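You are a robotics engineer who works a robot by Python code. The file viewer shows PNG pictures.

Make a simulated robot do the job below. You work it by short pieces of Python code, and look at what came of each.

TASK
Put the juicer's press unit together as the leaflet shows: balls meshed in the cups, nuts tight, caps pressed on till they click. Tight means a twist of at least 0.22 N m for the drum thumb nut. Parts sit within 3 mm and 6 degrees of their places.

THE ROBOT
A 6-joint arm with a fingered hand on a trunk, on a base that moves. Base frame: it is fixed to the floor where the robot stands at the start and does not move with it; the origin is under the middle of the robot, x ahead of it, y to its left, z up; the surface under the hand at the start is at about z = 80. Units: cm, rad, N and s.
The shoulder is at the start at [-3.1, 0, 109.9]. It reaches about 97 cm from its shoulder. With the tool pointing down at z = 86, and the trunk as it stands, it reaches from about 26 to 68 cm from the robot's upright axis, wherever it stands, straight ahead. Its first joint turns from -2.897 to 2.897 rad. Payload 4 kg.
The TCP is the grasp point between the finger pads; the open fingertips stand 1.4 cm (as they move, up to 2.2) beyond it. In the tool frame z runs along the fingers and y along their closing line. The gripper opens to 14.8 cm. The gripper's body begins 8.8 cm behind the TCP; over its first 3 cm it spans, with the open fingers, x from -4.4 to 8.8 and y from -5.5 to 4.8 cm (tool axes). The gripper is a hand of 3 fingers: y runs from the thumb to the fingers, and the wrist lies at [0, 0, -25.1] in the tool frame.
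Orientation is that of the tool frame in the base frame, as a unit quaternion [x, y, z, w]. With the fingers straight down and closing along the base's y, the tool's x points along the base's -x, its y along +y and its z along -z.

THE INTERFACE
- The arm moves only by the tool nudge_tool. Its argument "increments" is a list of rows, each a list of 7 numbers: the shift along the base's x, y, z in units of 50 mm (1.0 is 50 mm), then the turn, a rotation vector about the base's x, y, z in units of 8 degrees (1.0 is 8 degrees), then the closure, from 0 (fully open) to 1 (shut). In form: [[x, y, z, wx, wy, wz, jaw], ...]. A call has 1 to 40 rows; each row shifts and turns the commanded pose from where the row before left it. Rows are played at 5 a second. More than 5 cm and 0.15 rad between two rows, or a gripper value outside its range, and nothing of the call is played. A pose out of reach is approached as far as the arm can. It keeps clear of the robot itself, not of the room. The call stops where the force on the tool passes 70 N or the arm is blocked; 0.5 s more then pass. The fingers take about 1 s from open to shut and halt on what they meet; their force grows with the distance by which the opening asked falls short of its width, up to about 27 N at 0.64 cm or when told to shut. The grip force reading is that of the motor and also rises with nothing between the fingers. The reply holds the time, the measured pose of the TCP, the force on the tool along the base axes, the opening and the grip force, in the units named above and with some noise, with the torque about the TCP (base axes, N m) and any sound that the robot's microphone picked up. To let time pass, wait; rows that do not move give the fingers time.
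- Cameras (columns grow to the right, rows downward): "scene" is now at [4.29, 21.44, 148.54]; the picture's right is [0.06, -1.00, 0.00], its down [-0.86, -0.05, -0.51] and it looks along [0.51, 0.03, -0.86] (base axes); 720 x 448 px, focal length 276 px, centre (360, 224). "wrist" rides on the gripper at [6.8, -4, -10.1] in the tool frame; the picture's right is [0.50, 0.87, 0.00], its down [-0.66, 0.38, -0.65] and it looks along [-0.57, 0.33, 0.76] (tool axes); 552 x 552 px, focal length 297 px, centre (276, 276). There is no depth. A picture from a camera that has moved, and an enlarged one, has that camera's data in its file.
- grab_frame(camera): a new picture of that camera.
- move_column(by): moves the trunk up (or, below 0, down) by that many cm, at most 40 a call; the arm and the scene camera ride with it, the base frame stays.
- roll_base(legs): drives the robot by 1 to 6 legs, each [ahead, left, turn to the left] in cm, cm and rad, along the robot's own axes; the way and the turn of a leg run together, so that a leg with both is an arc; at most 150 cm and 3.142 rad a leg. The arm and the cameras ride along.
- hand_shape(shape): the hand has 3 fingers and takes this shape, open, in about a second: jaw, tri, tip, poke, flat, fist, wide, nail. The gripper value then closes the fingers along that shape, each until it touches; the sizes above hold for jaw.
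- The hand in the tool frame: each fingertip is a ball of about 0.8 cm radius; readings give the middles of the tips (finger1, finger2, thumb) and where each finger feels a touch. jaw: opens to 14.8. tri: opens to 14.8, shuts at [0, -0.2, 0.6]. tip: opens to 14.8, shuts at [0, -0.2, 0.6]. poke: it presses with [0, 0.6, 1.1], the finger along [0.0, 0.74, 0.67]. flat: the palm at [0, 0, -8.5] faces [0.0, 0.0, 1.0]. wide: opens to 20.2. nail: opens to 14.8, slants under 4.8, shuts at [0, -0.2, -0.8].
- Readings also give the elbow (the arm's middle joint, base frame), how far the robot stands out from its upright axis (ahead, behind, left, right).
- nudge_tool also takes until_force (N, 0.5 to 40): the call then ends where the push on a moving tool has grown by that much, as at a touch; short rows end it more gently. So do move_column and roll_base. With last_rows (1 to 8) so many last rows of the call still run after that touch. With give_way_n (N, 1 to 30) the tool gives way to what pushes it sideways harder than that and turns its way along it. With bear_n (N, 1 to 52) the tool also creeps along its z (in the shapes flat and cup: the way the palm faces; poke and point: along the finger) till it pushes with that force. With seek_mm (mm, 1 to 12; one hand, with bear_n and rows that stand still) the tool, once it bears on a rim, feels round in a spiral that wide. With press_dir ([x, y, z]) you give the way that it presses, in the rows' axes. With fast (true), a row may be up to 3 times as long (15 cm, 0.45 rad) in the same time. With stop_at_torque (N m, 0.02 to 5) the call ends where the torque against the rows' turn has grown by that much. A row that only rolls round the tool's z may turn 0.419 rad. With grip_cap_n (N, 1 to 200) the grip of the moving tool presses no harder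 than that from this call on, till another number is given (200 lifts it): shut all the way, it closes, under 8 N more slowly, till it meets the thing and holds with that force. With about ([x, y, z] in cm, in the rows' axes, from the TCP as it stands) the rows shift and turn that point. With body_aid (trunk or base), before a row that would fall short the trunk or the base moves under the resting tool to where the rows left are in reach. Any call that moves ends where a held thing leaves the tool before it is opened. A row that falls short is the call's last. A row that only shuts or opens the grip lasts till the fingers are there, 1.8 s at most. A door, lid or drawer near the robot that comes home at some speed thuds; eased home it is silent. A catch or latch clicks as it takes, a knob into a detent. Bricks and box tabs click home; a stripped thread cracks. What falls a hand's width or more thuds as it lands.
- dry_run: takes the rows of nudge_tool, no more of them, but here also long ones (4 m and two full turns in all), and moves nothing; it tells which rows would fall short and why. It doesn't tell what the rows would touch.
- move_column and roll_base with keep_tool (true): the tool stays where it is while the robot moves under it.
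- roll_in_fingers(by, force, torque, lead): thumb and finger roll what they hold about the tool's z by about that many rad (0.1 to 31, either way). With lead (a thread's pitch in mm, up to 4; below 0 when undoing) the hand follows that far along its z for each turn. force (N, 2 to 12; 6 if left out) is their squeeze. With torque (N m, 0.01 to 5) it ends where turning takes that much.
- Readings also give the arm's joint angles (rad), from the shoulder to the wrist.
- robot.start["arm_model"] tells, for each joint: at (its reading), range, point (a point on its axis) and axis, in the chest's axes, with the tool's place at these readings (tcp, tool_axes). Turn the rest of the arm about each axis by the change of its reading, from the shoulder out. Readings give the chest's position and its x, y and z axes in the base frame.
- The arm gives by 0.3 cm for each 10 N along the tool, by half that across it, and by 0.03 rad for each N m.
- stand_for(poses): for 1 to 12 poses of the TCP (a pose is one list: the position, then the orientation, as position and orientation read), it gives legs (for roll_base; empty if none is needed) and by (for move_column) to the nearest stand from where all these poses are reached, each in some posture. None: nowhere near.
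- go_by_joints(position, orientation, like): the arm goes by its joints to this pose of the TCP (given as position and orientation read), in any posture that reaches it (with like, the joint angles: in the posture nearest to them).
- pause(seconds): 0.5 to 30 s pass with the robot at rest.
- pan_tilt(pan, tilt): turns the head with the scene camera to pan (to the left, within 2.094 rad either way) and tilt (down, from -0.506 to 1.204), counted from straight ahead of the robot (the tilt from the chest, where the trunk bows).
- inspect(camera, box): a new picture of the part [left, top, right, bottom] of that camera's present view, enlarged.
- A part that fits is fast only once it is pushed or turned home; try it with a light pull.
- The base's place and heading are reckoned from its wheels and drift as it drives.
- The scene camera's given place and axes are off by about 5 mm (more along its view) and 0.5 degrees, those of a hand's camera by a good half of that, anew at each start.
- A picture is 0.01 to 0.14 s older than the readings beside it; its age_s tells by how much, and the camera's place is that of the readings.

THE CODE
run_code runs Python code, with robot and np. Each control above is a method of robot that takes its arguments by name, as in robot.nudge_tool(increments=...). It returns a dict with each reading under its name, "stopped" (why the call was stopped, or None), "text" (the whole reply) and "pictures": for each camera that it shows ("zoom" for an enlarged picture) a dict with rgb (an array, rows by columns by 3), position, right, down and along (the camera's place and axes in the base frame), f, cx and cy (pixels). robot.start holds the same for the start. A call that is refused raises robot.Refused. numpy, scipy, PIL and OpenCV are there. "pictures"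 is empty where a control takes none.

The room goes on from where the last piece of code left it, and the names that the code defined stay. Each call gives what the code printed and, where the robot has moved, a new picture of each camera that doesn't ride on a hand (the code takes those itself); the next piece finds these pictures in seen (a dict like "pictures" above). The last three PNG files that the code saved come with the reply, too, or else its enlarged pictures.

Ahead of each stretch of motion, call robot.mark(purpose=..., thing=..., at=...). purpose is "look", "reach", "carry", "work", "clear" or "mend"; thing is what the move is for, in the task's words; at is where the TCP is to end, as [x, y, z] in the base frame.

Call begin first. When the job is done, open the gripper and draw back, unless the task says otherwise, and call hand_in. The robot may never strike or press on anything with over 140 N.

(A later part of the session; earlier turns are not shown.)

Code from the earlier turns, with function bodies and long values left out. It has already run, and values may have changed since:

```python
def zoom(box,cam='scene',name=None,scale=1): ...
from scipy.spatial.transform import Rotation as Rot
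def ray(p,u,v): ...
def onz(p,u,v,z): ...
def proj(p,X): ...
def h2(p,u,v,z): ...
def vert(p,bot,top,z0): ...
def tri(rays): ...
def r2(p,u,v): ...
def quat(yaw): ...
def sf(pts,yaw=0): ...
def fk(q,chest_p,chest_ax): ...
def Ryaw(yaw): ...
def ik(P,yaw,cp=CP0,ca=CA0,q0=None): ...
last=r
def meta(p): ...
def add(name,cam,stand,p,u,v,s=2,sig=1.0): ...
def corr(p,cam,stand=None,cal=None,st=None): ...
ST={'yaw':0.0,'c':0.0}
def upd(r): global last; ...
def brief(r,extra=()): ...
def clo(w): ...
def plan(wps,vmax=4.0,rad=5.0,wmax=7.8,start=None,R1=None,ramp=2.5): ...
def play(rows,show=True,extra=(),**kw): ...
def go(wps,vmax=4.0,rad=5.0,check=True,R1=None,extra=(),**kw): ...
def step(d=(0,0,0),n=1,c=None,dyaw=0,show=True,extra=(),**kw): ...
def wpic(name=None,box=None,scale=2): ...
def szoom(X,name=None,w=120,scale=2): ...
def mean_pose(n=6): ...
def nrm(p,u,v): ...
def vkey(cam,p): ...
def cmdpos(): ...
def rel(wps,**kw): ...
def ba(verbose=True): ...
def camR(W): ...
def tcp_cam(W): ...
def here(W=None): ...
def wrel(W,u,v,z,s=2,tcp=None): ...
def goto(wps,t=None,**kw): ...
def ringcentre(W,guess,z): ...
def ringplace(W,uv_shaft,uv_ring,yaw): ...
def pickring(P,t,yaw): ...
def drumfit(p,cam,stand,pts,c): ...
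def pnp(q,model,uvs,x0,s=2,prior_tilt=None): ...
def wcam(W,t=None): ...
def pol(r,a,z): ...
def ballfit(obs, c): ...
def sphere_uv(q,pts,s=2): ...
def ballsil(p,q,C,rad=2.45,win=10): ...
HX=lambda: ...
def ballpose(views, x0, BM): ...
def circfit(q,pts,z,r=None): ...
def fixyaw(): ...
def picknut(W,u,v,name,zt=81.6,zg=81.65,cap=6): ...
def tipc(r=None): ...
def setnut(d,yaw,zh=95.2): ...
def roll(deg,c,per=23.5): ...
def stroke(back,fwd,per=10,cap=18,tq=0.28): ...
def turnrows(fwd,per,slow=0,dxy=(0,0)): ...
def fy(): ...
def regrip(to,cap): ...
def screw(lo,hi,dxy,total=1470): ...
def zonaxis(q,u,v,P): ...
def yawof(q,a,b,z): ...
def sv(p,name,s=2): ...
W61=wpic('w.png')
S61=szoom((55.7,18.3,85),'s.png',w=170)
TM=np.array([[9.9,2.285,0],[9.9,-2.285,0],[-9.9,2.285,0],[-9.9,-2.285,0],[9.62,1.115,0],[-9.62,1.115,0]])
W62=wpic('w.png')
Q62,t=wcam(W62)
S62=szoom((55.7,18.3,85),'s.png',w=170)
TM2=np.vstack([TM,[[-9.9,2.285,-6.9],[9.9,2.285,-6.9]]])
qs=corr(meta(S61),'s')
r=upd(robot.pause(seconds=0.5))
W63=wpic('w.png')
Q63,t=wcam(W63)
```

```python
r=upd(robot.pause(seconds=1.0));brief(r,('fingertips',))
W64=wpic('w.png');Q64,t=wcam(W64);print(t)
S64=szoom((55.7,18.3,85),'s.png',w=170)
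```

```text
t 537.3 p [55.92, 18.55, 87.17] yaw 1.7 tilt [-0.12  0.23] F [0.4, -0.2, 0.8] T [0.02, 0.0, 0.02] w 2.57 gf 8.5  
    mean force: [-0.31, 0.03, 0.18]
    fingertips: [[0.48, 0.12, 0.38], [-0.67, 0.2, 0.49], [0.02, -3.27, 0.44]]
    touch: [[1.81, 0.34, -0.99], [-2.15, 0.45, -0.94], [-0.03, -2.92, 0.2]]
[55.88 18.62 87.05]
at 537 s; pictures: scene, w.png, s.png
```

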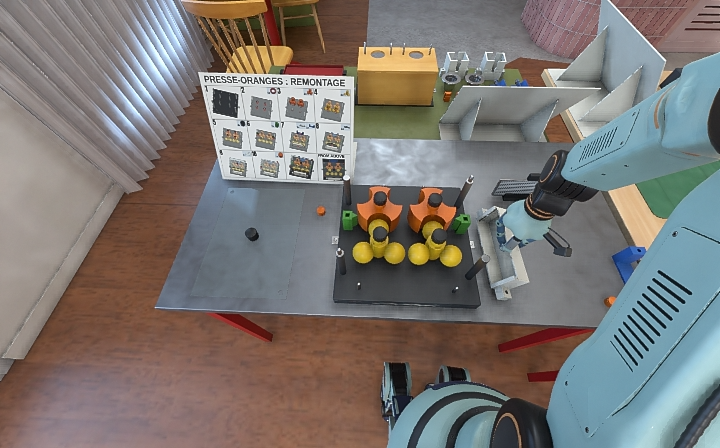

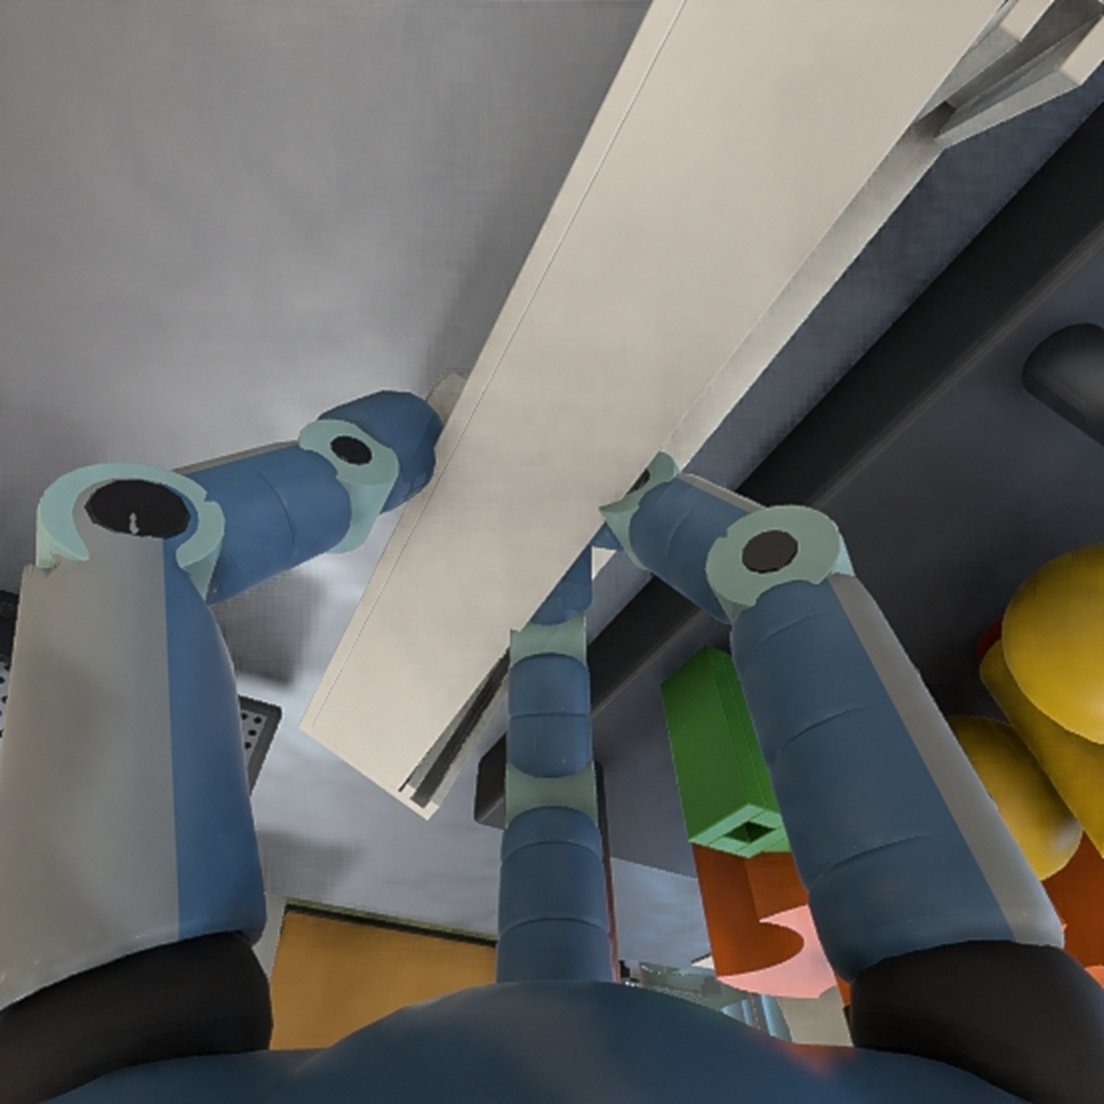

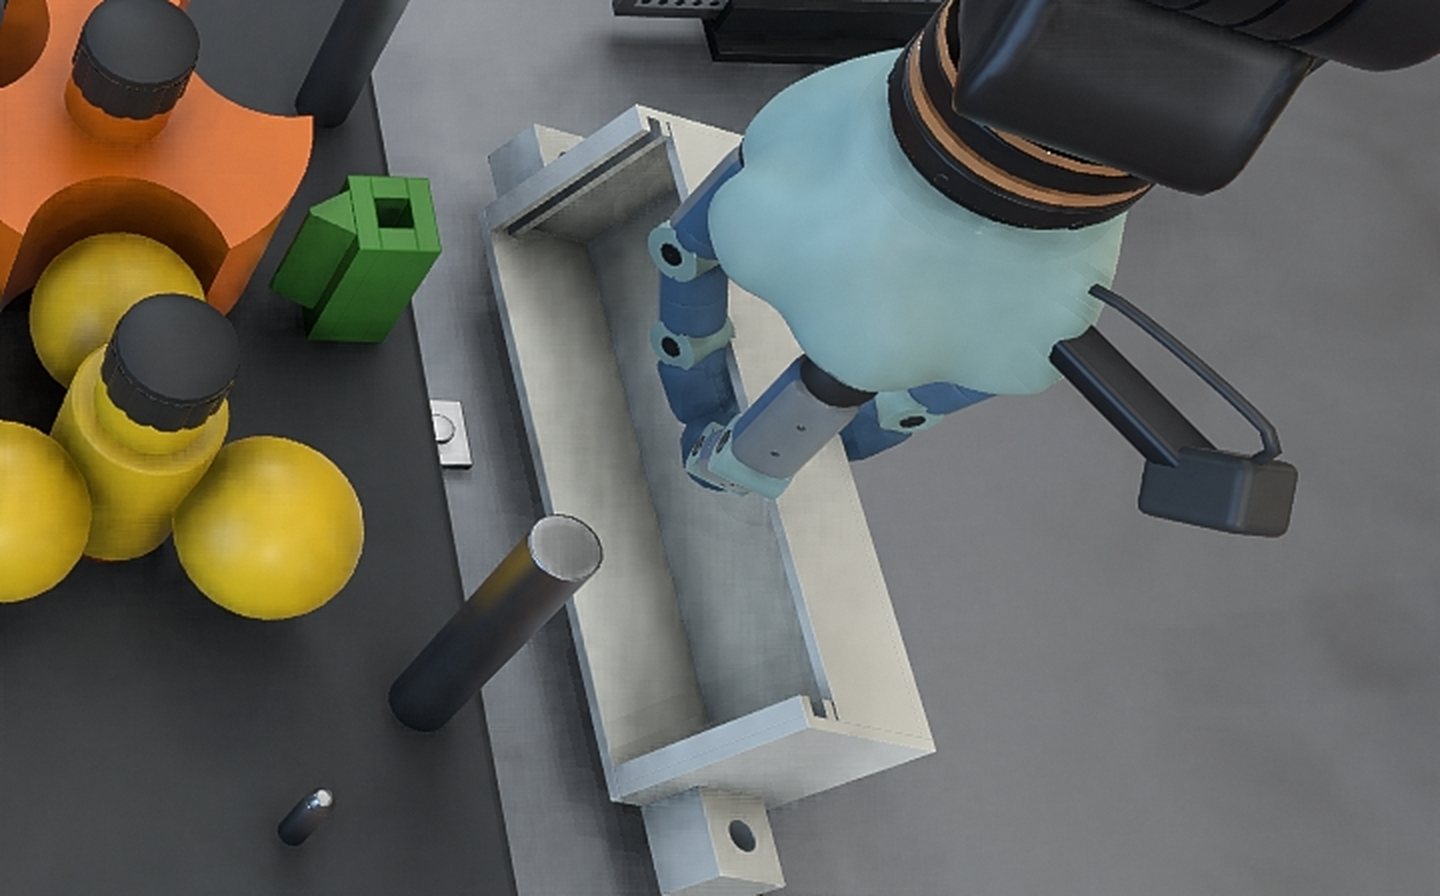

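```python
qs=corr(meta(S64),'s')
TM3=np.vstack([TM2,[[-11.27,0,-4.75]]])
Ps,Rs=pnp(qs,TM3[[0,2,3,6,7,8]],[(637,104),(808,726),(935,750),(612,800),(480,214),(742,834)],[55.7,18.3,86.85,0.3,0,0.03])
Pw,Rw=pnp(Q64,np.vstack([TM[[0,1,4]],[[-9.07,2.285,0],[-9.07,2.285,-6.6]]]),[(429,821),(300,726),(399,791),(1078,86),(947,148)],[55.7,18.3,86.85,0.3,0,0.03])
Rt=Rot.from_quat(last['orientation'])
for P_,R_ in ((Ps,Rs),(Pw,Rw)):
    print('touch in tray frame',R_.inv().apply(Rt.apply([[1.81,0.34,-0.99],[-2.15,0.45,-0.94],[-0.03,-2.92,0.2]])+t-P_))
    print('tips',R_.inv().apply(Rt.apply(last['fingertips'])+t-P_))
    print('low edge',R_.apply([[9.9,-2.285,-6.9],[-9.9,-2.285,-6.9]])+P_)
r=robot.inspect(camera='wrist',box=[130,160,380,410]);sv(r['pictures']['zoom'],'w.png')
```

```text
pnp pos [55.72 18.   87.92] axis lean [  0.66 -21.63] yaw 2.62 rms 0.48
pnp pos [55.95 17.86 87.85] axis lean [  1.32 -22.44] yaw 2.87 rms 0.23
touch in tray frame [[-1.61  0.95 -0.25]
 [ 2.35  0.97 -0.34]
 [ 0.17 -2.54 -0.14]]
tips [[-0.3   0.22 -1.44]
 [ 0.85  0.23 -1.58]
 [ 0.11 -2.96 -0.23]]
low edge [[65.63 18.93 80.73]
 [45.85 18.05 80.61]]
touch in tray frame [[-1.84  1.11 -0.27]
 [ 2.12  1.12 -0.32]
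 [-0.07 -2.38 -0.08]]
tips [[-0.51  0.36 -1.44]
 [ 0.64  0.36 -1.56]
 [-0.12 -2.8  -0.17]]
low edge [[65.79 18.97 80.57]
 [46.01 17.96 80.64]]
at 537 s; pictures: w.png
```

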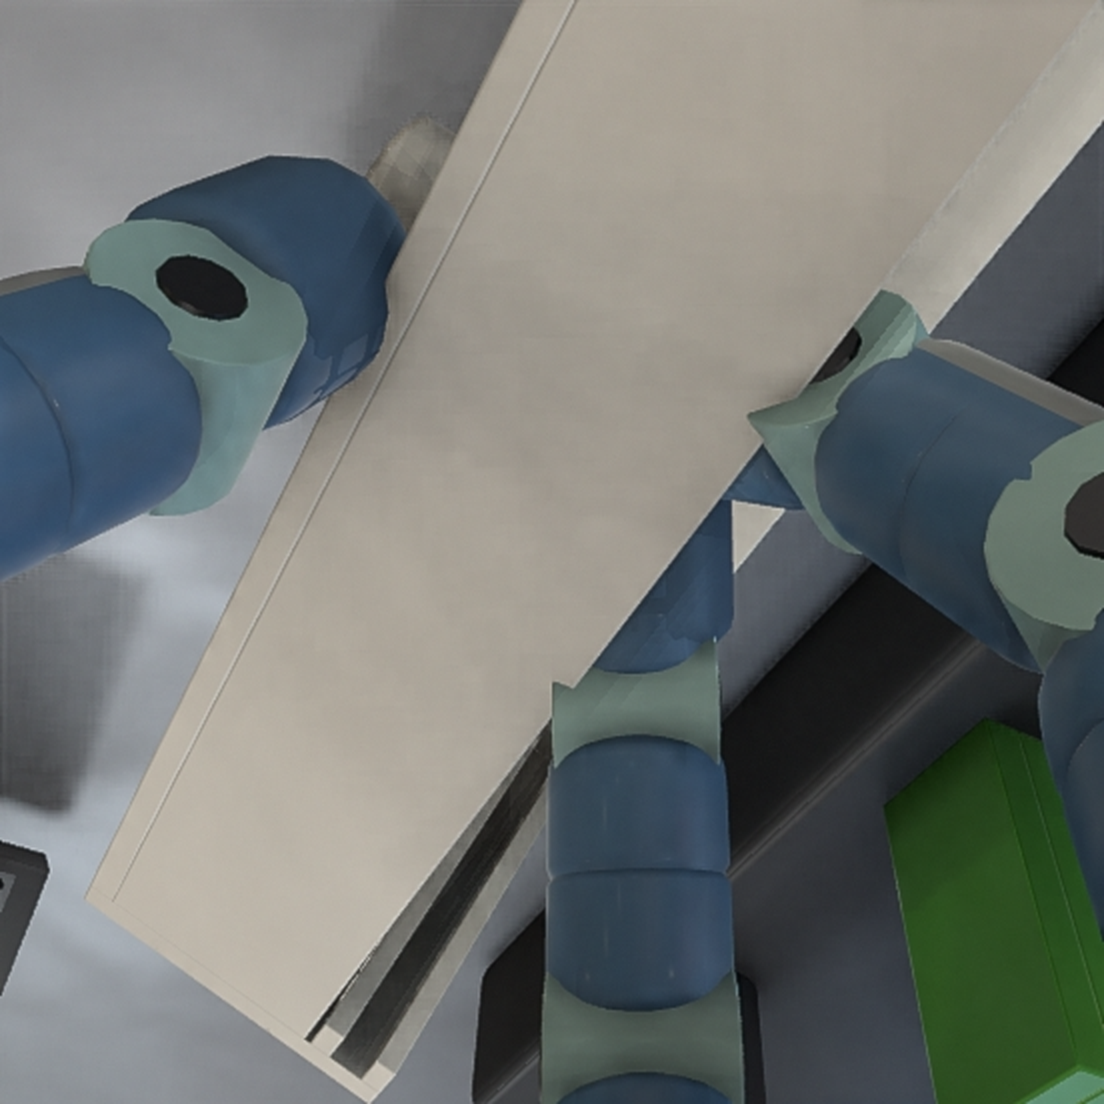

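```python
from scipy.spatial.transform import Slerp
def plan6(wps,t0=None,R0=None,vmax=4.0,wmax=7.8,rad=5.0,ramp=2.5,piv=(0,0,0)):
    """wps: (xyz, Rot|None, closure|None) of the TCP; piv: point (tool axes) whose path is interpolated"""
    t0=here() if t0 is None else t0;R0=Rot.from_quat(last['orientation']) if R0 is None else R0;piv=np.array(piv,float)
    Rf=[w[1] for w in wps if w[1] is not None][-1] if any(w[1] is not None for w in wps) else R0
    P=[np.r_[t0,0,0,0,ST['c']]]
    for p,R_,c in wps: P.append(np.r_[p,[np.nan]*3 if R_ is None else np.degrees((R_*R0.inv()).as_rotvec()),np.nan if c is None else c])
    P=np.array(P,float);s=np.r_[0,np.cumsum(np.linalg.norm(np.diff(P[:,:3],axis=0),axis=1)+1e-6)]
    for j in (3,4,5,6):
        ok=~np.isnan(P[:,j]);P[:,j]=np.interp(s,s[ok],P[ok,j])
    RR=lambda v: Rot.from_rotvec(np.radians(v))*R0
    for k in range(len(P)): P[k,:3]+=RR(P[k,3:6]).apply(piv)
    pts=[P[0]]
    for i in range(1,len(P)-1):
        l0=s[i]-s[i-1];l1=s[i+1]-s[i];rr=min(rad,l0*(0.5 if i>1 else 0.7),l1*(0.5 if i<len(P)-2 else 0.7))
        a=P[i]+(P[i-1]-P[i])*rr/l0;b=P[i]+(P[i+1]-P[i])*rr/l1
        for t in np.linspace(0,1,12): pts.append((1-t)**2*a+2*t*(1-t)*P[i]+t*t*b)
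    pts.append(P[-1]);pts=np.array(pts);d=np.diff(pts,axis=0)
    cost=np.maximum.reduce([np.linalg.norm(d[:,:3],axis=1)/vmax,np.linalg.norm(d[:,3:6],axis=1)/wmax,np.abs(d[:,6])/0.25])+1e-9
    u=np.r_[0,np.cumsum(cost)];L=u[-1];n=1
    while True:
        k=np.arange(n)+0.5;v=np.minimum(1,np.minimum(k,n-k)/ramp+0.05)
        if v.sum()>=L: break
        n+=1
    uu=np.r_[0,np.cumsum(v)]/v.sum()*L
    Q=np.stack([np.interp(uu,u,pts[:,j]) for j in range(7)],1)
    Rs=[RR(q[3:6]) for q in Q];X=[q[:3]-R_.apply(piv) for q,R_ in zip(Q,Rs)]
    return [np.r_[(X[i+1]-X[i])/5,(Rs[i+1]*Rs[i].inv()).as_rotvec()/np.radians(8),np.clip(Q[i+1,6],0,1)].tolist() for i in range(n)]
def go6(wps,t0=None,vmax=4.0,wmax=7.8,rad=5.0,piv=(0,0,0),extra=(),dry=False,**kw):
    rows=plan6(wps,t0,vmax=vmax,wmax=wmax,rad=rad,piv=piv)
    if len(rows)<=40:
        d=robot.dry_run(increments=rows)['text']
        if not d.startswith('every row'): print('NOT RUN:',d); raise RuntimeError('reach')
    if dry: return rows
    return play(rows,extra=extra,**kw)
def tcp_for(Pn,Rn,P,R,t,Rt):
    D=Rn*R.inv();return np.array(Pn)+D.apply(t-P),D*Rt
Rz=lambda a: Rot.from_euler('z',a,degrees=True)
Pm=(Ps+Pw)/2;Rm=Rot.from_quat([Rs.as_quat(),Rw.as_quat()]).mean();Rt=Rot.from_quat(last['orientation'])
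tn,Rn=tcp_for((55.85,18.3,87.3),Rz(2),Pm,Rm,t,Rt);print(tn,Rn.apply([0,0,1]))
# will the leaning hand reach the tray's place?
td,Rd=tcp_for((43.52,43.18,90.3),Rz(-88.9),Pm,Rm,t,Rt);print(td,Rd.apply([0,0,1]))
rows=plan6([(tn,Rn,None),(tn+[0,0,15],Rn,None),(td+[0,0,10],Rd,None),(td,Rd,None)],t0=t,vmax=4.8);print(len(rows),robot.dry_run(increments=rows)['text'][:400])
```

```text
[55.91 18.61 86.26] [ 0.01 -0.38 -0.92]
[43.83 43.11 89.26] [-0.38 -0.   -0.92]
21 every row is in reach
fingertips at the last pose, as now bent (base frame): [[43.7, 43.6, 88.8], [43.7, 42.4, 88.7], [40.5, 43.2, 90.1]]
at 537 s; pictures: scene
```

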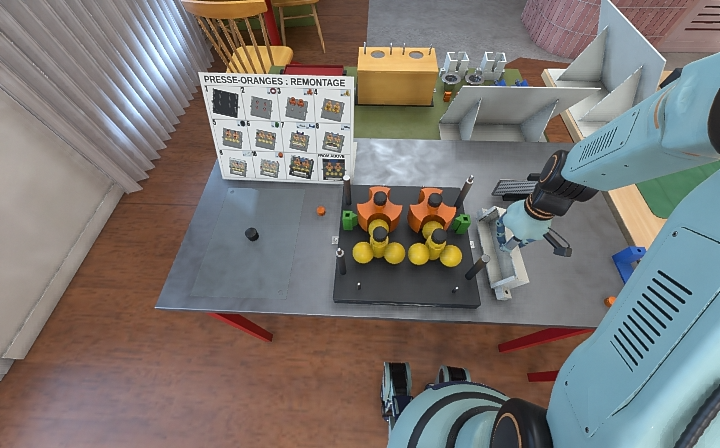

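```python
robot.mark(purpose='mend',thing='juice tray',at=[55.9,18.6,85.3])
go6([(tn,Rn,None)],t0=t,wmax=5,extra=('fingertips',))
r=step((0,0,-0.8),n=4,until_force=2,extra=('fingertips',))
W65=wpic('w.png');Q65,t=wcam(W65);print(t)
S65=szoom((55.7,18.3,85),'s.png',w=170)
```

```text
t 539.1 p [55.92, 18.7, 86.28] yaw 0.9 tilt [  0.83 -21.91] F [0.1, 0.1, -0.9] T [0.02, -0.02, 0.0] w 2.44 gf 7.6  
    fingertips: [[0.39, 0.18, 0.51], [-0.7, 0.31, 0.47], [0.02, -3.27, 0.44]]
    touch: [[1.9, 0.4, -1.04], [-2.01, 0.39, -1.17], [0.03, -2.83, 0.23]]
    joints allow a turn about the tool's z of: [3.84, -2.094]
t 540.8 p [55.95, 18.7, 85.56] yaw 0.9 tilt [  0.83 -21.91] F [-1.6, 0.5, 0.0] T [-0.02, 0.03, -0.04] w 1.8 gf 8.3 STOP: stopped in row 4: the force on the tool changed by as much as was asked; the commanded pose now lies on the row's line, as far along as the tool got
    fingertips: [[0.38, -0.09, 0.61], [-0.69, -0.12, 0.54], [-0.03, -2.8, 0.49]]
    touch: [[2.22, 0.28, -2.09], [-2.5, 0.41, -2.04], [0.04, -2.49, -0.05]]
    joints allow a turn about the tool's z of: [3.84, -2.094]
    stopped in row 4: the force on the tool changed by as much as was asked; the commanded pose now lies on the row's line, as far along as the tool got
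[55.91 18.71 85.58]
at 541 s; pictures: scene, w.png, s.png
```

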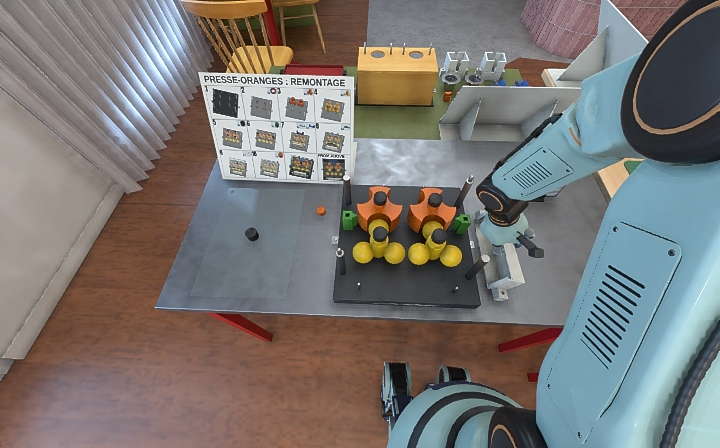

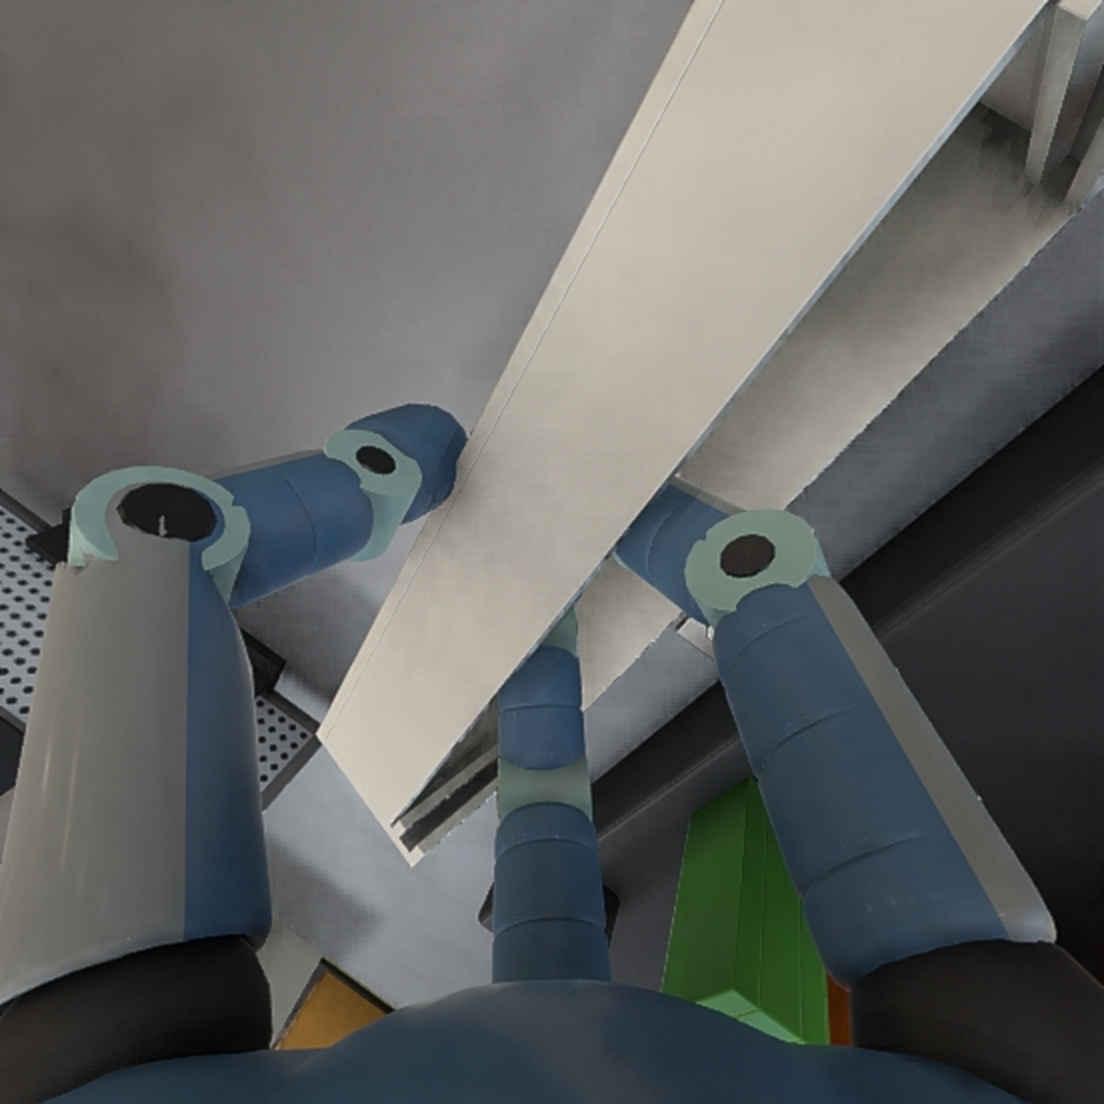

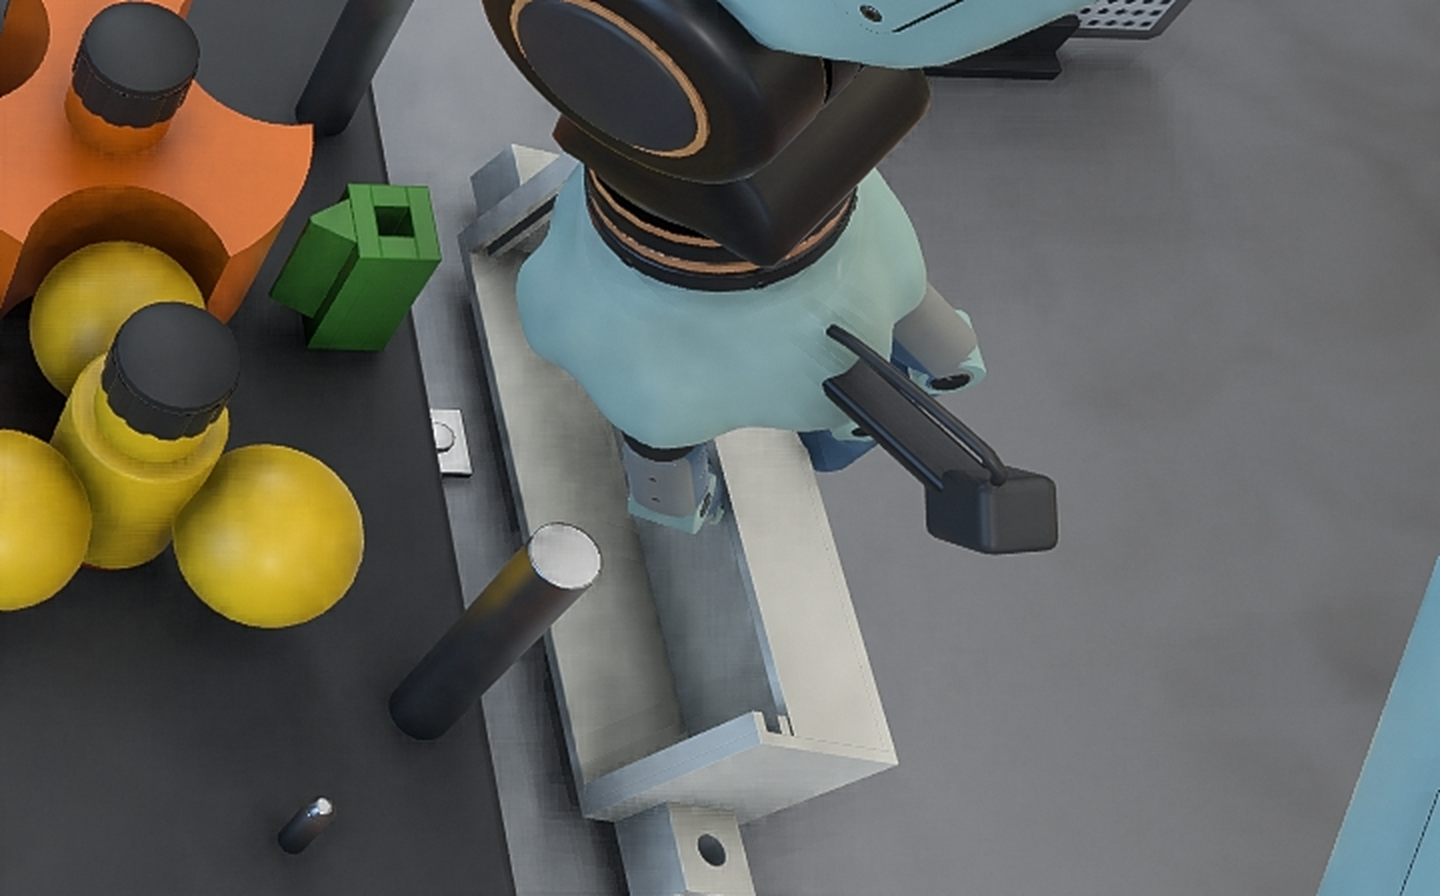

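```python
qs=corr(meta(S65),'s')
Ps,Rs=pnp(qs,TM3[[2,3,6,7,8]],[(763,743),(897,763),(584,817),(457,238),(712,850)],[55.7,18.3,86.85,0.3,0,0.03])
Pw,Rw=pnp(Q65,np.vstack([TM[[0,1,4]],[[-9.07,2.285,-6.6],[-9.07,1.2,0]]]),[(412,868),(317,735),(390,826),(1068,205),(1056,7)],[55.7,18.3,86.85,0.3,0,0.03])
Rt=Rot.from_quat(last['orientation'])
for P_,R_ in ((Ps,Rs),(Pw,Rw)):
    print('touch in tray frame',R_.inv().apply(Rt.apply(last['touch'])+t-P_))
    print('tips',R_.inv().apply(Rt.apply(last['fingertips'])+t-P_))
    print('low edge',R_.apply([[9.9,-2.285,-6.9],[-9.9,-2.285,-6.9]])+P_)
```

```text
pnp pos [55.83 18.59 86.89] axis lean [  0.59 -18.77] yaw 2.61 rms 0.30
pnp pos [55.89 18.67 87.26] axis lean [  0.73 -16.85] yaw 2.35 rms 0.63
touch in tray frame [[-2.11  1.33  0.07]
 [ 2.61  1.28  0.01]
 [-0.03 -2.15  0.41]]
tips [[-0.3  -0.78 -1.68]
 [ 0.77 -0.79 -1.59]
 [ 0.03 -2.74  0.22]]
low edge [[65.74 19.14 79.67]
 [45.96 18.25 79.57]]
touch in tray frame [[-2.19  1.13 -0.23]
 [ 2.53  1.1  -0.27]
 [-0.08 -2.35  0.  ]]
tips [[-0.36 -0.92 -2.04]
 [ 0.71 -0.92 -1.95]
 [-0.02 -2.93 -0.21]]
low edge [[65.78 18.93 79.99]
 [46.   18.12 80.  ]]
at 541 s; pictures: none, as the robot has not moved
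```

```python
Rdown=lambda yaw: Rot.from_quat(quat(yaw))
Rx=lambda a: Rot.from_euler('x',a,degrees=True)
Ry=lambda a: Rot.from_euler('y',a,degrees=True)
print(Rt.apply([0,0,1]),(Rx(-22)*Rdown(2.4)).apply([0,0,1]))
robot.mark(purpose='mend',thing='juice tray',at=[56.1,21.15,87.25])
go6([((56.05,20.3,85.7),Rx(-9)*Rdown(2.4),clo(4.4)),((56.1,21.25,86.1),Rx(0)*Rdown(2.4),clo(6.6)),((56.1,21.15,87.3),Rx(3.5)*Rdown(2.4),clo(6.6))],t0=t,wmax=3.5,vmax=1.0,extra=('fingertips',))
W66=wpic('w.png');Q66,t=wcam(W66);print(t)
S66=szoom((55.7,20.3,85),'s.png',w=170)
```

```text
[ 0.01 -0.38 -0.92] [ 0.   -0.37 -0.93]
t 543.2 p [56.03, 21.22, 87.31] yaw 2.3 tilt [-0.07  3.55] F [0.3, 1.3, 0.2] T [-0.03, -0.01, 0.03] w 6.68 gf 0.1  
    fingertips: [[3.52, 2.08, 0.61], [-3.58, 2.01, 0.46], [-0.03, -4.12, 0.59]]
    joints allow a turn about the tool's z of: [5.061, -0.873]
[56.04 21.14 87.31]
at 543 s; pictures: scene, w.png, s.png
```

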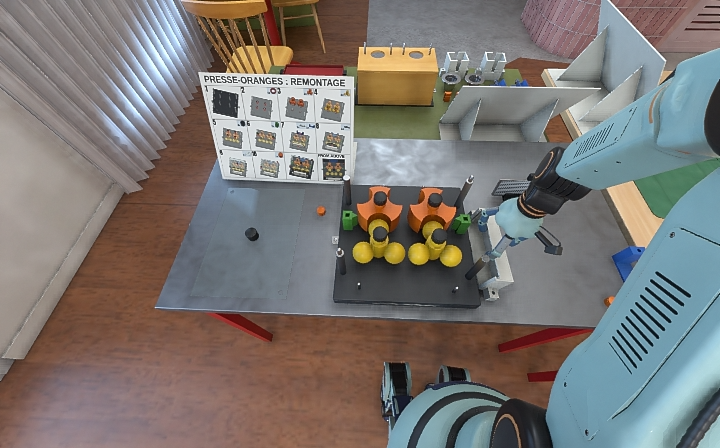

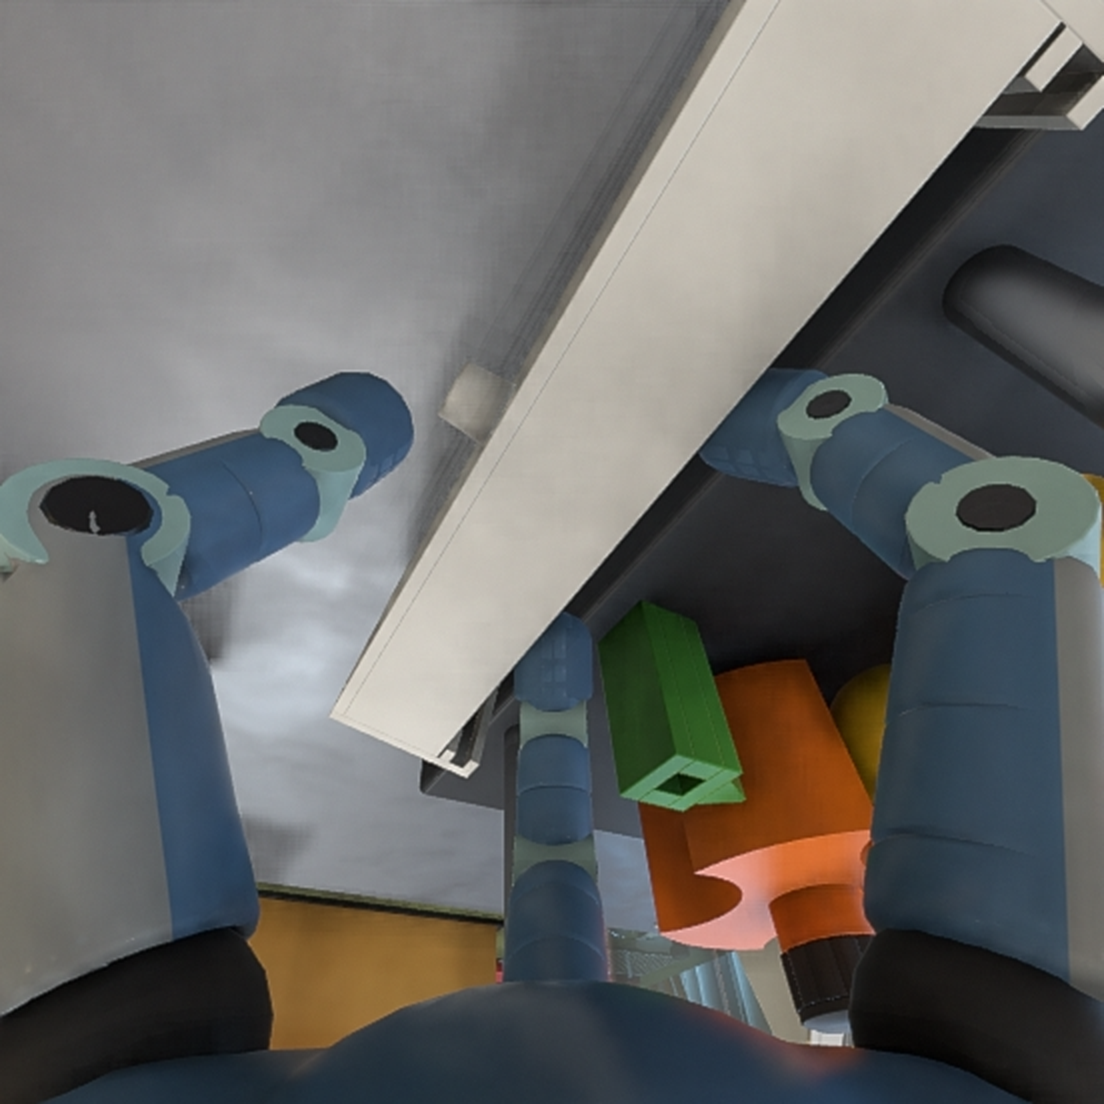

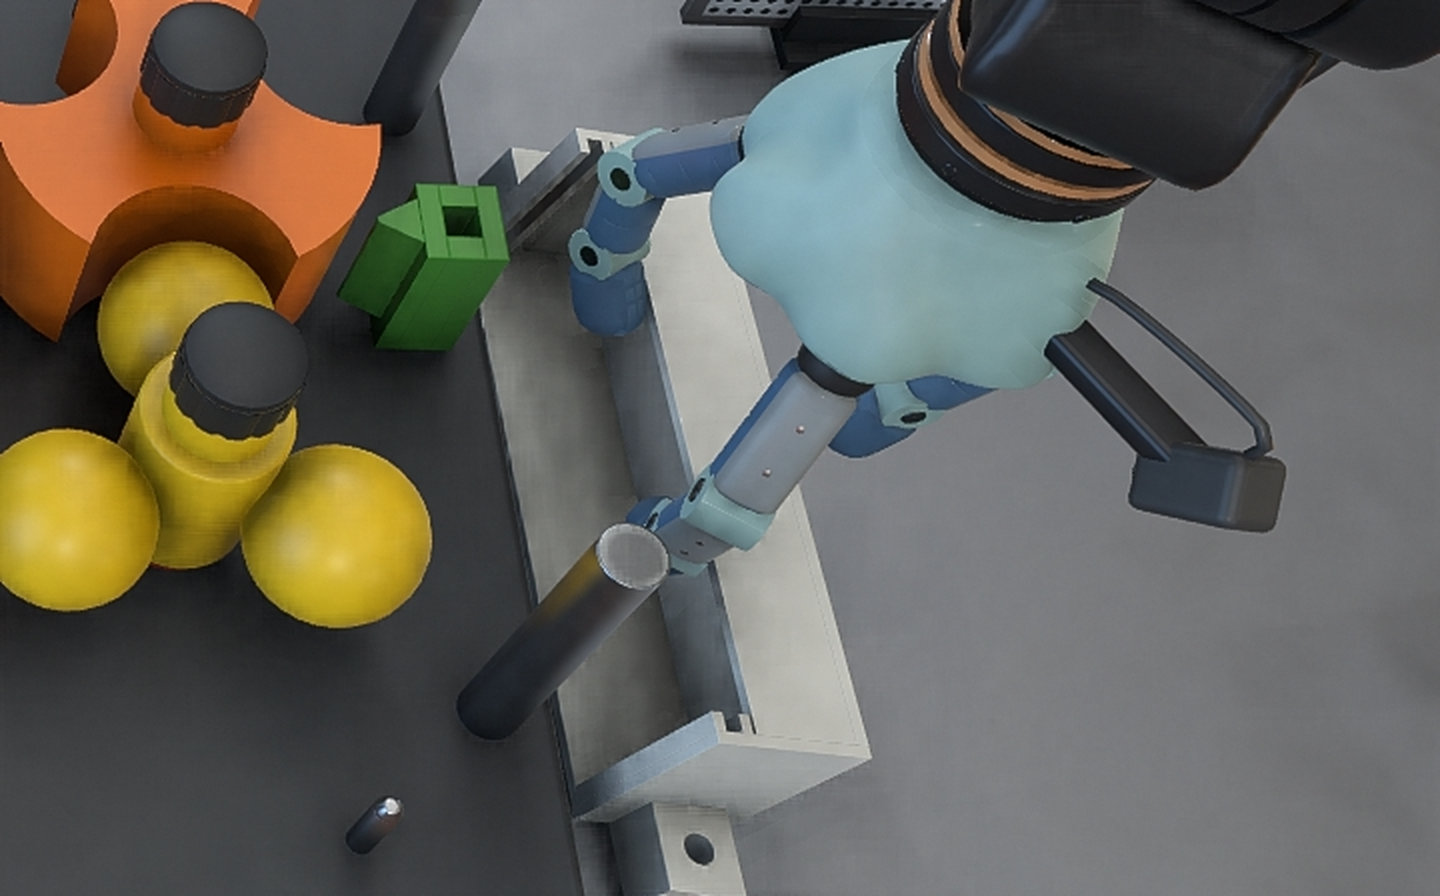

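```python
def traypose(qs,si,suv,qw,wm,wuv,x0):
    Ps,Rs=pnp(qs,TM3[si],suv,x0);Pw,Rw=pnp(qw,wm,wuv,x0)
    Rt=Rot.from_quat(last['orientation'])
    for P_,R_ in ((Ps,Rs),(Pw,Rw)):
        if len(last.get('touch') or []): print(' touch in tray frame',R_.inv().apply(Rt.apply([x for x in last['touch'] if x is not None])+t-P_).round(2).tolist())
        print(' tips',R_.inv().apply(Rt.apply(last['fingertips'])+t-P_).round(2).tolist())
        print(' bottom corners',(R_.apply([[9.9,-2.285,-6.9],[-9.9,-2.285,-6.9],[9.9,2.285,-6.9],[-9.9,2.285,-6.9]])+P_).round(2).tolist())
    return Ps,Rs,Pw,Rw
TW=np.vstack([TM[[0,1,4,5]],[[-9.07,2.285,0]]])
print(last.get('touch'))
try:
    Ps,Rs,Pw,Rw=traypose(corr(meta(S66),'s'),[0,2,3,6,8],[(576,128),(724,738),(872,757),(574,819),(699,849)],Q66,TW,[(468,778),(330,715),(438,757),(1060,22),(1082,130)],[55.7,21,86.85,0.1,0,0.03])
except Exception as e: print(e)
```

```text
None
pnp pos [55.54 21.56 87.5 ] axis lean [  1.1  -13.36] yaw 2.16 rms 0.42
pnp pos [55.84 21.42 87.21] axis lean [  0.8  -13.07] yaw 2.51 rms 0.30
 tips [[-3.03, 1.47, -1.08], [4.06, 1.45, -0.85], [0.53, -4.62, 0.05]]
 bottom corners [[65.38, 21.33, 80.16], [45.6, 20.56, 80.36], [65.22, 25.77, 81.23], [45.44, 25.0, 81.43]]
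 tips [[-3.32, 1.7, -0.81], [3.78, 1.64, -0.61], [0.2, -4.42, 0.27]]
 bottom corners [[65.73, 21.21, 79.93], [45.95, 20.34, 80.01], [65.54, 25.66, 80.97], [45.76, 24.78, 81.05]]
at 543 s; pictures: none, as the robot has not moved
```

```python
Rt=Rot.from_quat(last['orientation'])
# knuckle of finger 1 from the wrist picture
o,d=r2(Q66,996,508);o_=Rt.inv().apply(o-t);d_=Rt.inv().apply(d)
e=np.array([np.cos(np.radians(30)),np.sin(np.radians(30)),0]);n=np.array([0.5,-0.866,0]);k=(1.0-o_@n)/(d_@n);X=o_+k*d_;print('knuckle r,z',X@e,X[2])
Rtr=Rx(13.1)*Rz(2.4);Ptr=np.array([55.8,21.45,87.22]);print(Rtr.apply([0,0,1]))
Rh=Rtr*Rx(5)*Rdown(0);th=Ptr+Rtr.apply([0.6,0.1,0.31]);print(th,Rh.apply([0,0,1]))
Rtr=Rx(13.1)*Rz(2.4)
for sgn in (1,-1):
    Rtr_=Rx(sgn*13.1)*Rz(2.4);print(sgn,Rtr_.apply([0,0,1]))
print(Rw.apply([0,0,1]), (Rx(3.5)*Rdown(2.4)).apply([0,0,1]))
```

```text
knuckle r,z 5.960826688240026 -4.5792306810187515
[ 0.   -0.23  0.97]
[56.4  21.5  87.55] [-0.    0.31 -0.95]
1 [ 0.   -0.23  0.97]
-1 [0.   0.23 0.97]
[ 0.01 -0.23  0.97] [ 0.    0.06 -1.  ]
at 543 s; pictures: none, as the robot has not moved
```

```python
go6([(th,Rh,clo(5.6))],t0=t,wmax=4,vmax=1.0,extra=('fingertips',))
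W67=wpic('w.png');Q67,t=wcam(W67);print(t)
S67=szoom((55.7,20.3,85),'s.png',w=170)
```

```text
t 544.9 p [56.36, 21.45, 87.62] yaw 2.4 tilt [-0.26 17.65] F [0.4, -0.5, 0.2] T [0.0, 0.0, 0.0] w 5.64 gf 0.1  
    fingertips: [[3.25, 1.84, 0.59], [-3.19, 1.89, 0.57], [0.01, -3.63, 0.59]]
    joints allow a turn about the tool's z of: [5.411, -0.524]
[56.4  21.44 87.52]
at 545 s; pictures: scene, w.png, s.png
```

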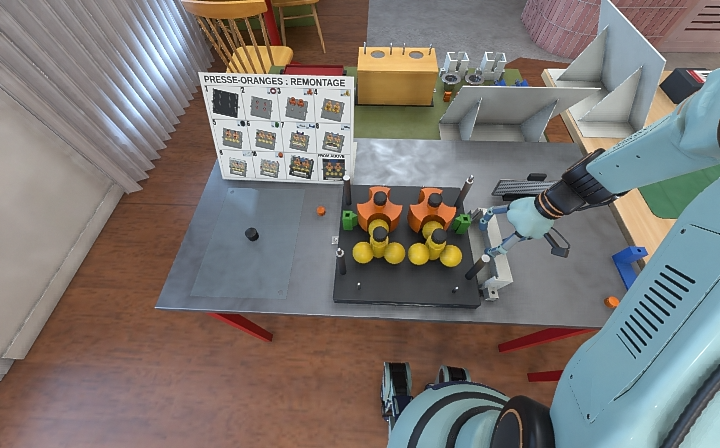

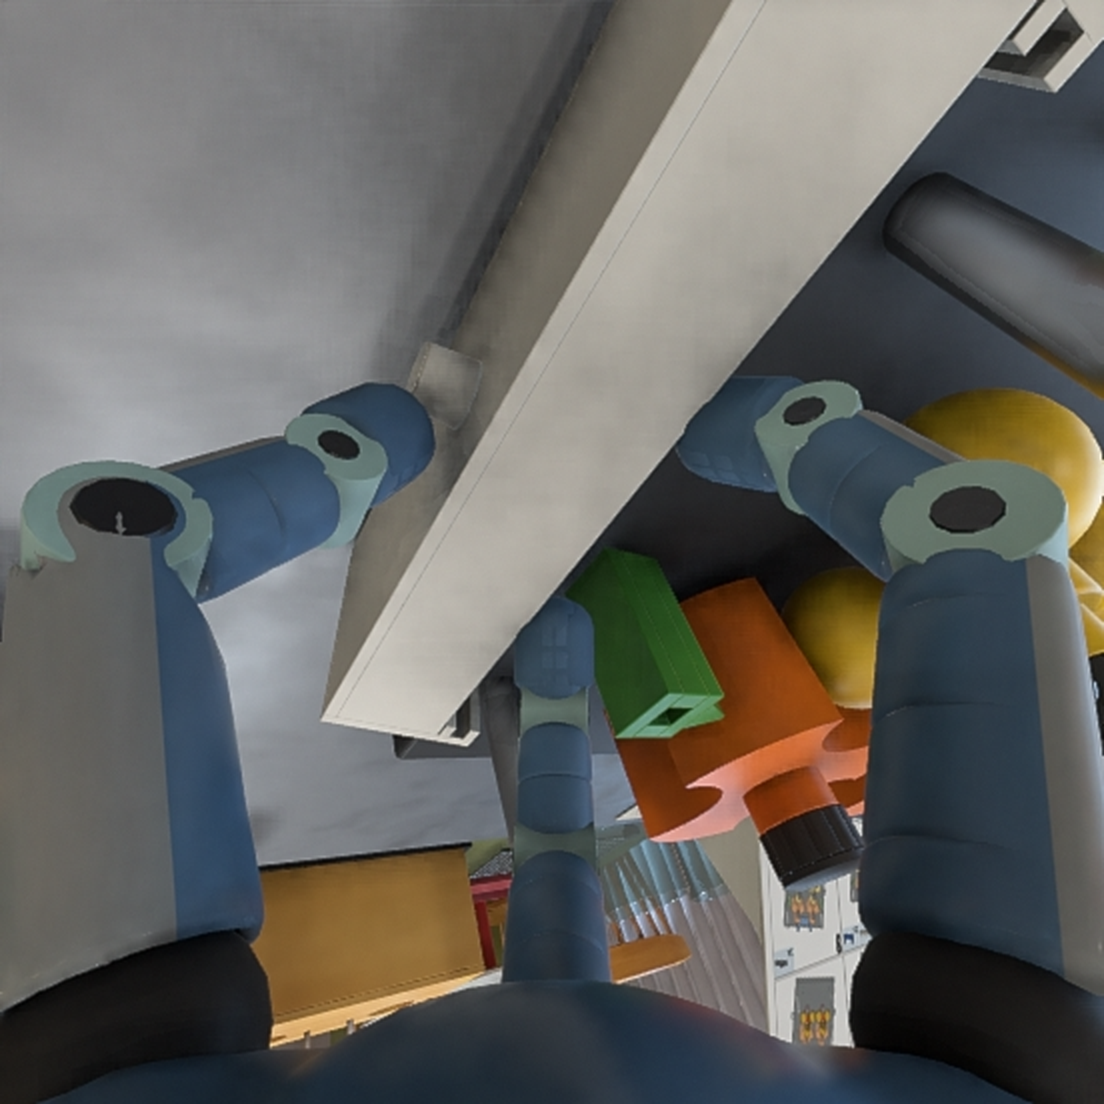

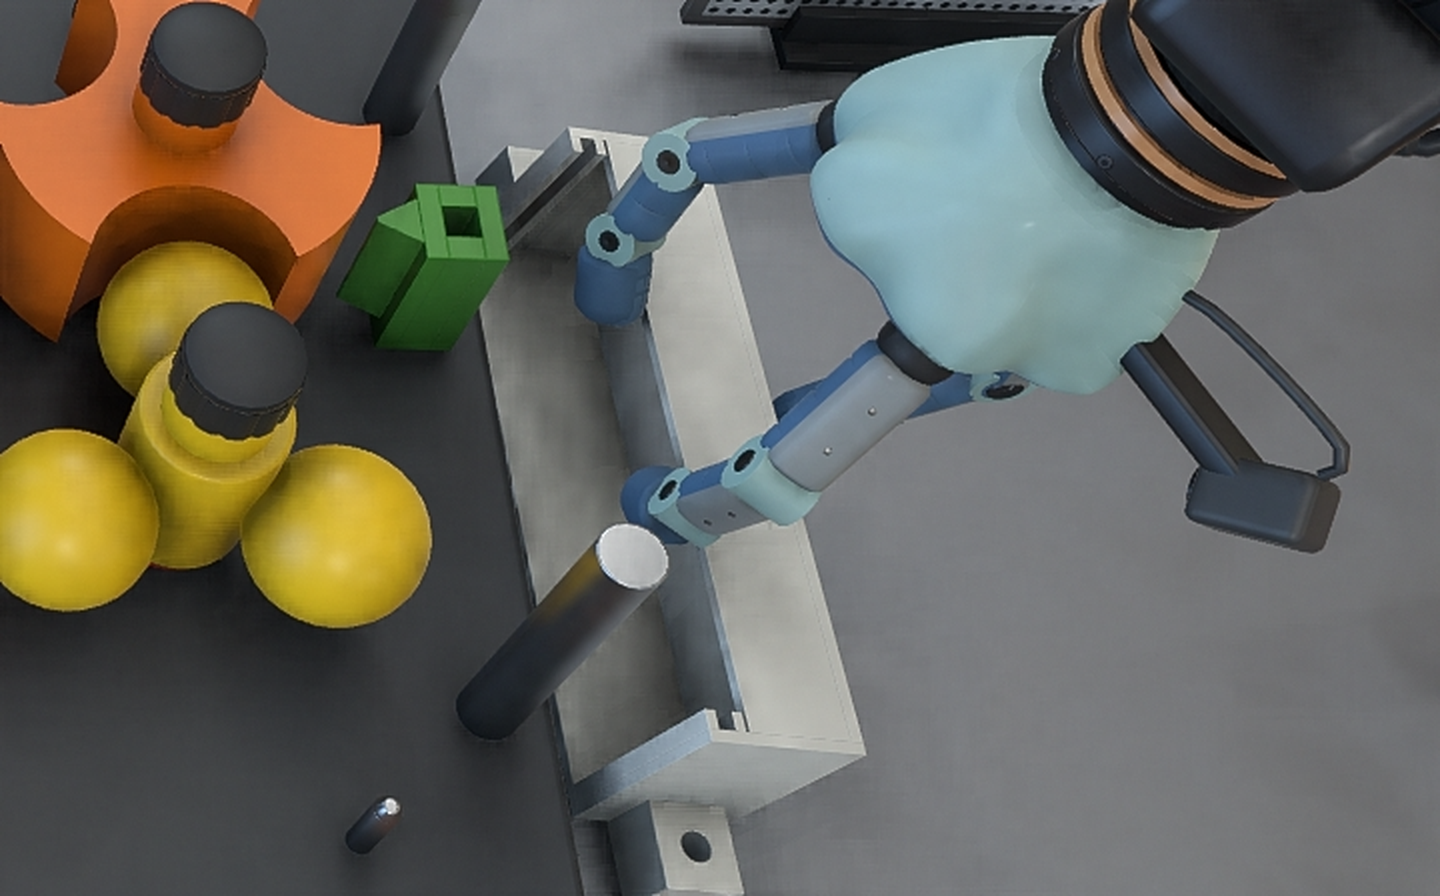

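```python
TW=np.vstack([TM[[0,1,4]],[[-9.07,2.285,0],[9.9,-2.285,-6.9]]])
Ps,Rs,Pw,Rw=traypose(corr(meta(S67),'s'),[0,2,3,6,8],[(569,127),(716,736),(866,753),(572,818),(696,846)],Q67,TW,[(468,746),(320,720),(437,734),(1057,92),(353,553)],[55.7,21,86.85,0.1,0,0.03])
```

```text
pnp pos [55.64 21.7  87.45] axis lean [  1.02 -12.02] yaw 2.23 rms 0.52
pnp pos [55.83 21.63 87.21] axis lean [  0.11 -11.09] yaw 1.85 rms 0.34
 tips [[-2.51, 1.6, -0.33], [3.93, 1.68, -0.19], [0.77, -3.82, -0.82]]
 bottom corners [[65.5, 21.32, 80.13], [45.71, 20.52, 80.32], [65.33, 25.78, 81.09], [45.54, 24.99, 81.28]]
 tips [[-2.71, 1.72, -0.04], [3.73, 1.83, 0.0], [0.59, -3.68, -0.68]]
 bottom corners [[65.79, 21.04, 80.04], [46.0, 20.41, 79.96], [65.64, 25.52, 80.93], [45.85, 24.89, 80.84]]
at 545 s; pictures: none, as the robot has not moved
```

```python
d=Rw.apply([0,0.33,0])
rows=[[*(d/5/2),0,0,0,clo(4.9)],[*(d/5/2),0,0,0,clo(4.2)],[0,0,0,0,0,0,clo(4.2)],[0,0,0,0,0,0,clo(4.2)],[0,0,0,0,0,0,clo(4.2)]]
play(rows,grip_cap_n=8,extra=('fingertips',))
r=upd(robot.pause(seconds=0.5));brief(r,('fingertips',))
W68=wpic('w.png');Q68,t=wcam(W68);print(t)
S68=szoom((55.7,20.3,85),'s.png',w=170)
```

```text
t 546.3 p [56.34, 21.67, 87.66] yaw 2.2 tilt [-0.24 17.54] F [0.5, 0.3, 1.7] T [-0.07, 0.01, 0.02] w 4.56 gf 8.2  
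    mean force: [0.13, -0.52, 0.82]
    fingertips: [[2.13, 1.41, 0.42], [-2.05, 1.39, 0.38], [-0.06, -3.25, 0.58]]
    touch: [[2.14, 0.9, 0.43], [-2.11, 0.72, 0.51], [-0.05, -2.6, 0.58]]
    joints allow a turn about the tool's z of: [5.411, -0.524]
t 546.8 p [56.34, 21.66, 87.66] yaw 2.2 tilt [-0.24 17.54] F [0.0, 0.0, 1.8] T [-0.08, -0.03, 0.0] w 4.57 gf 8.6  
    mean force: [0.42, -0.16, 1.97]
    fingertips: [[2.24, 1.38, 0.34], [-2.05, 1.39, 0.38], [-0.06, -3.25, 0.58]]
    touch: [[2.26, 0.76, 0.32], [-2.09, 0.76, 0.41], [-0.03, -2.7, 0.58]]
[56.36 21.7  87.66]
at 547 s; pictures: scene, w.png, s.png
```

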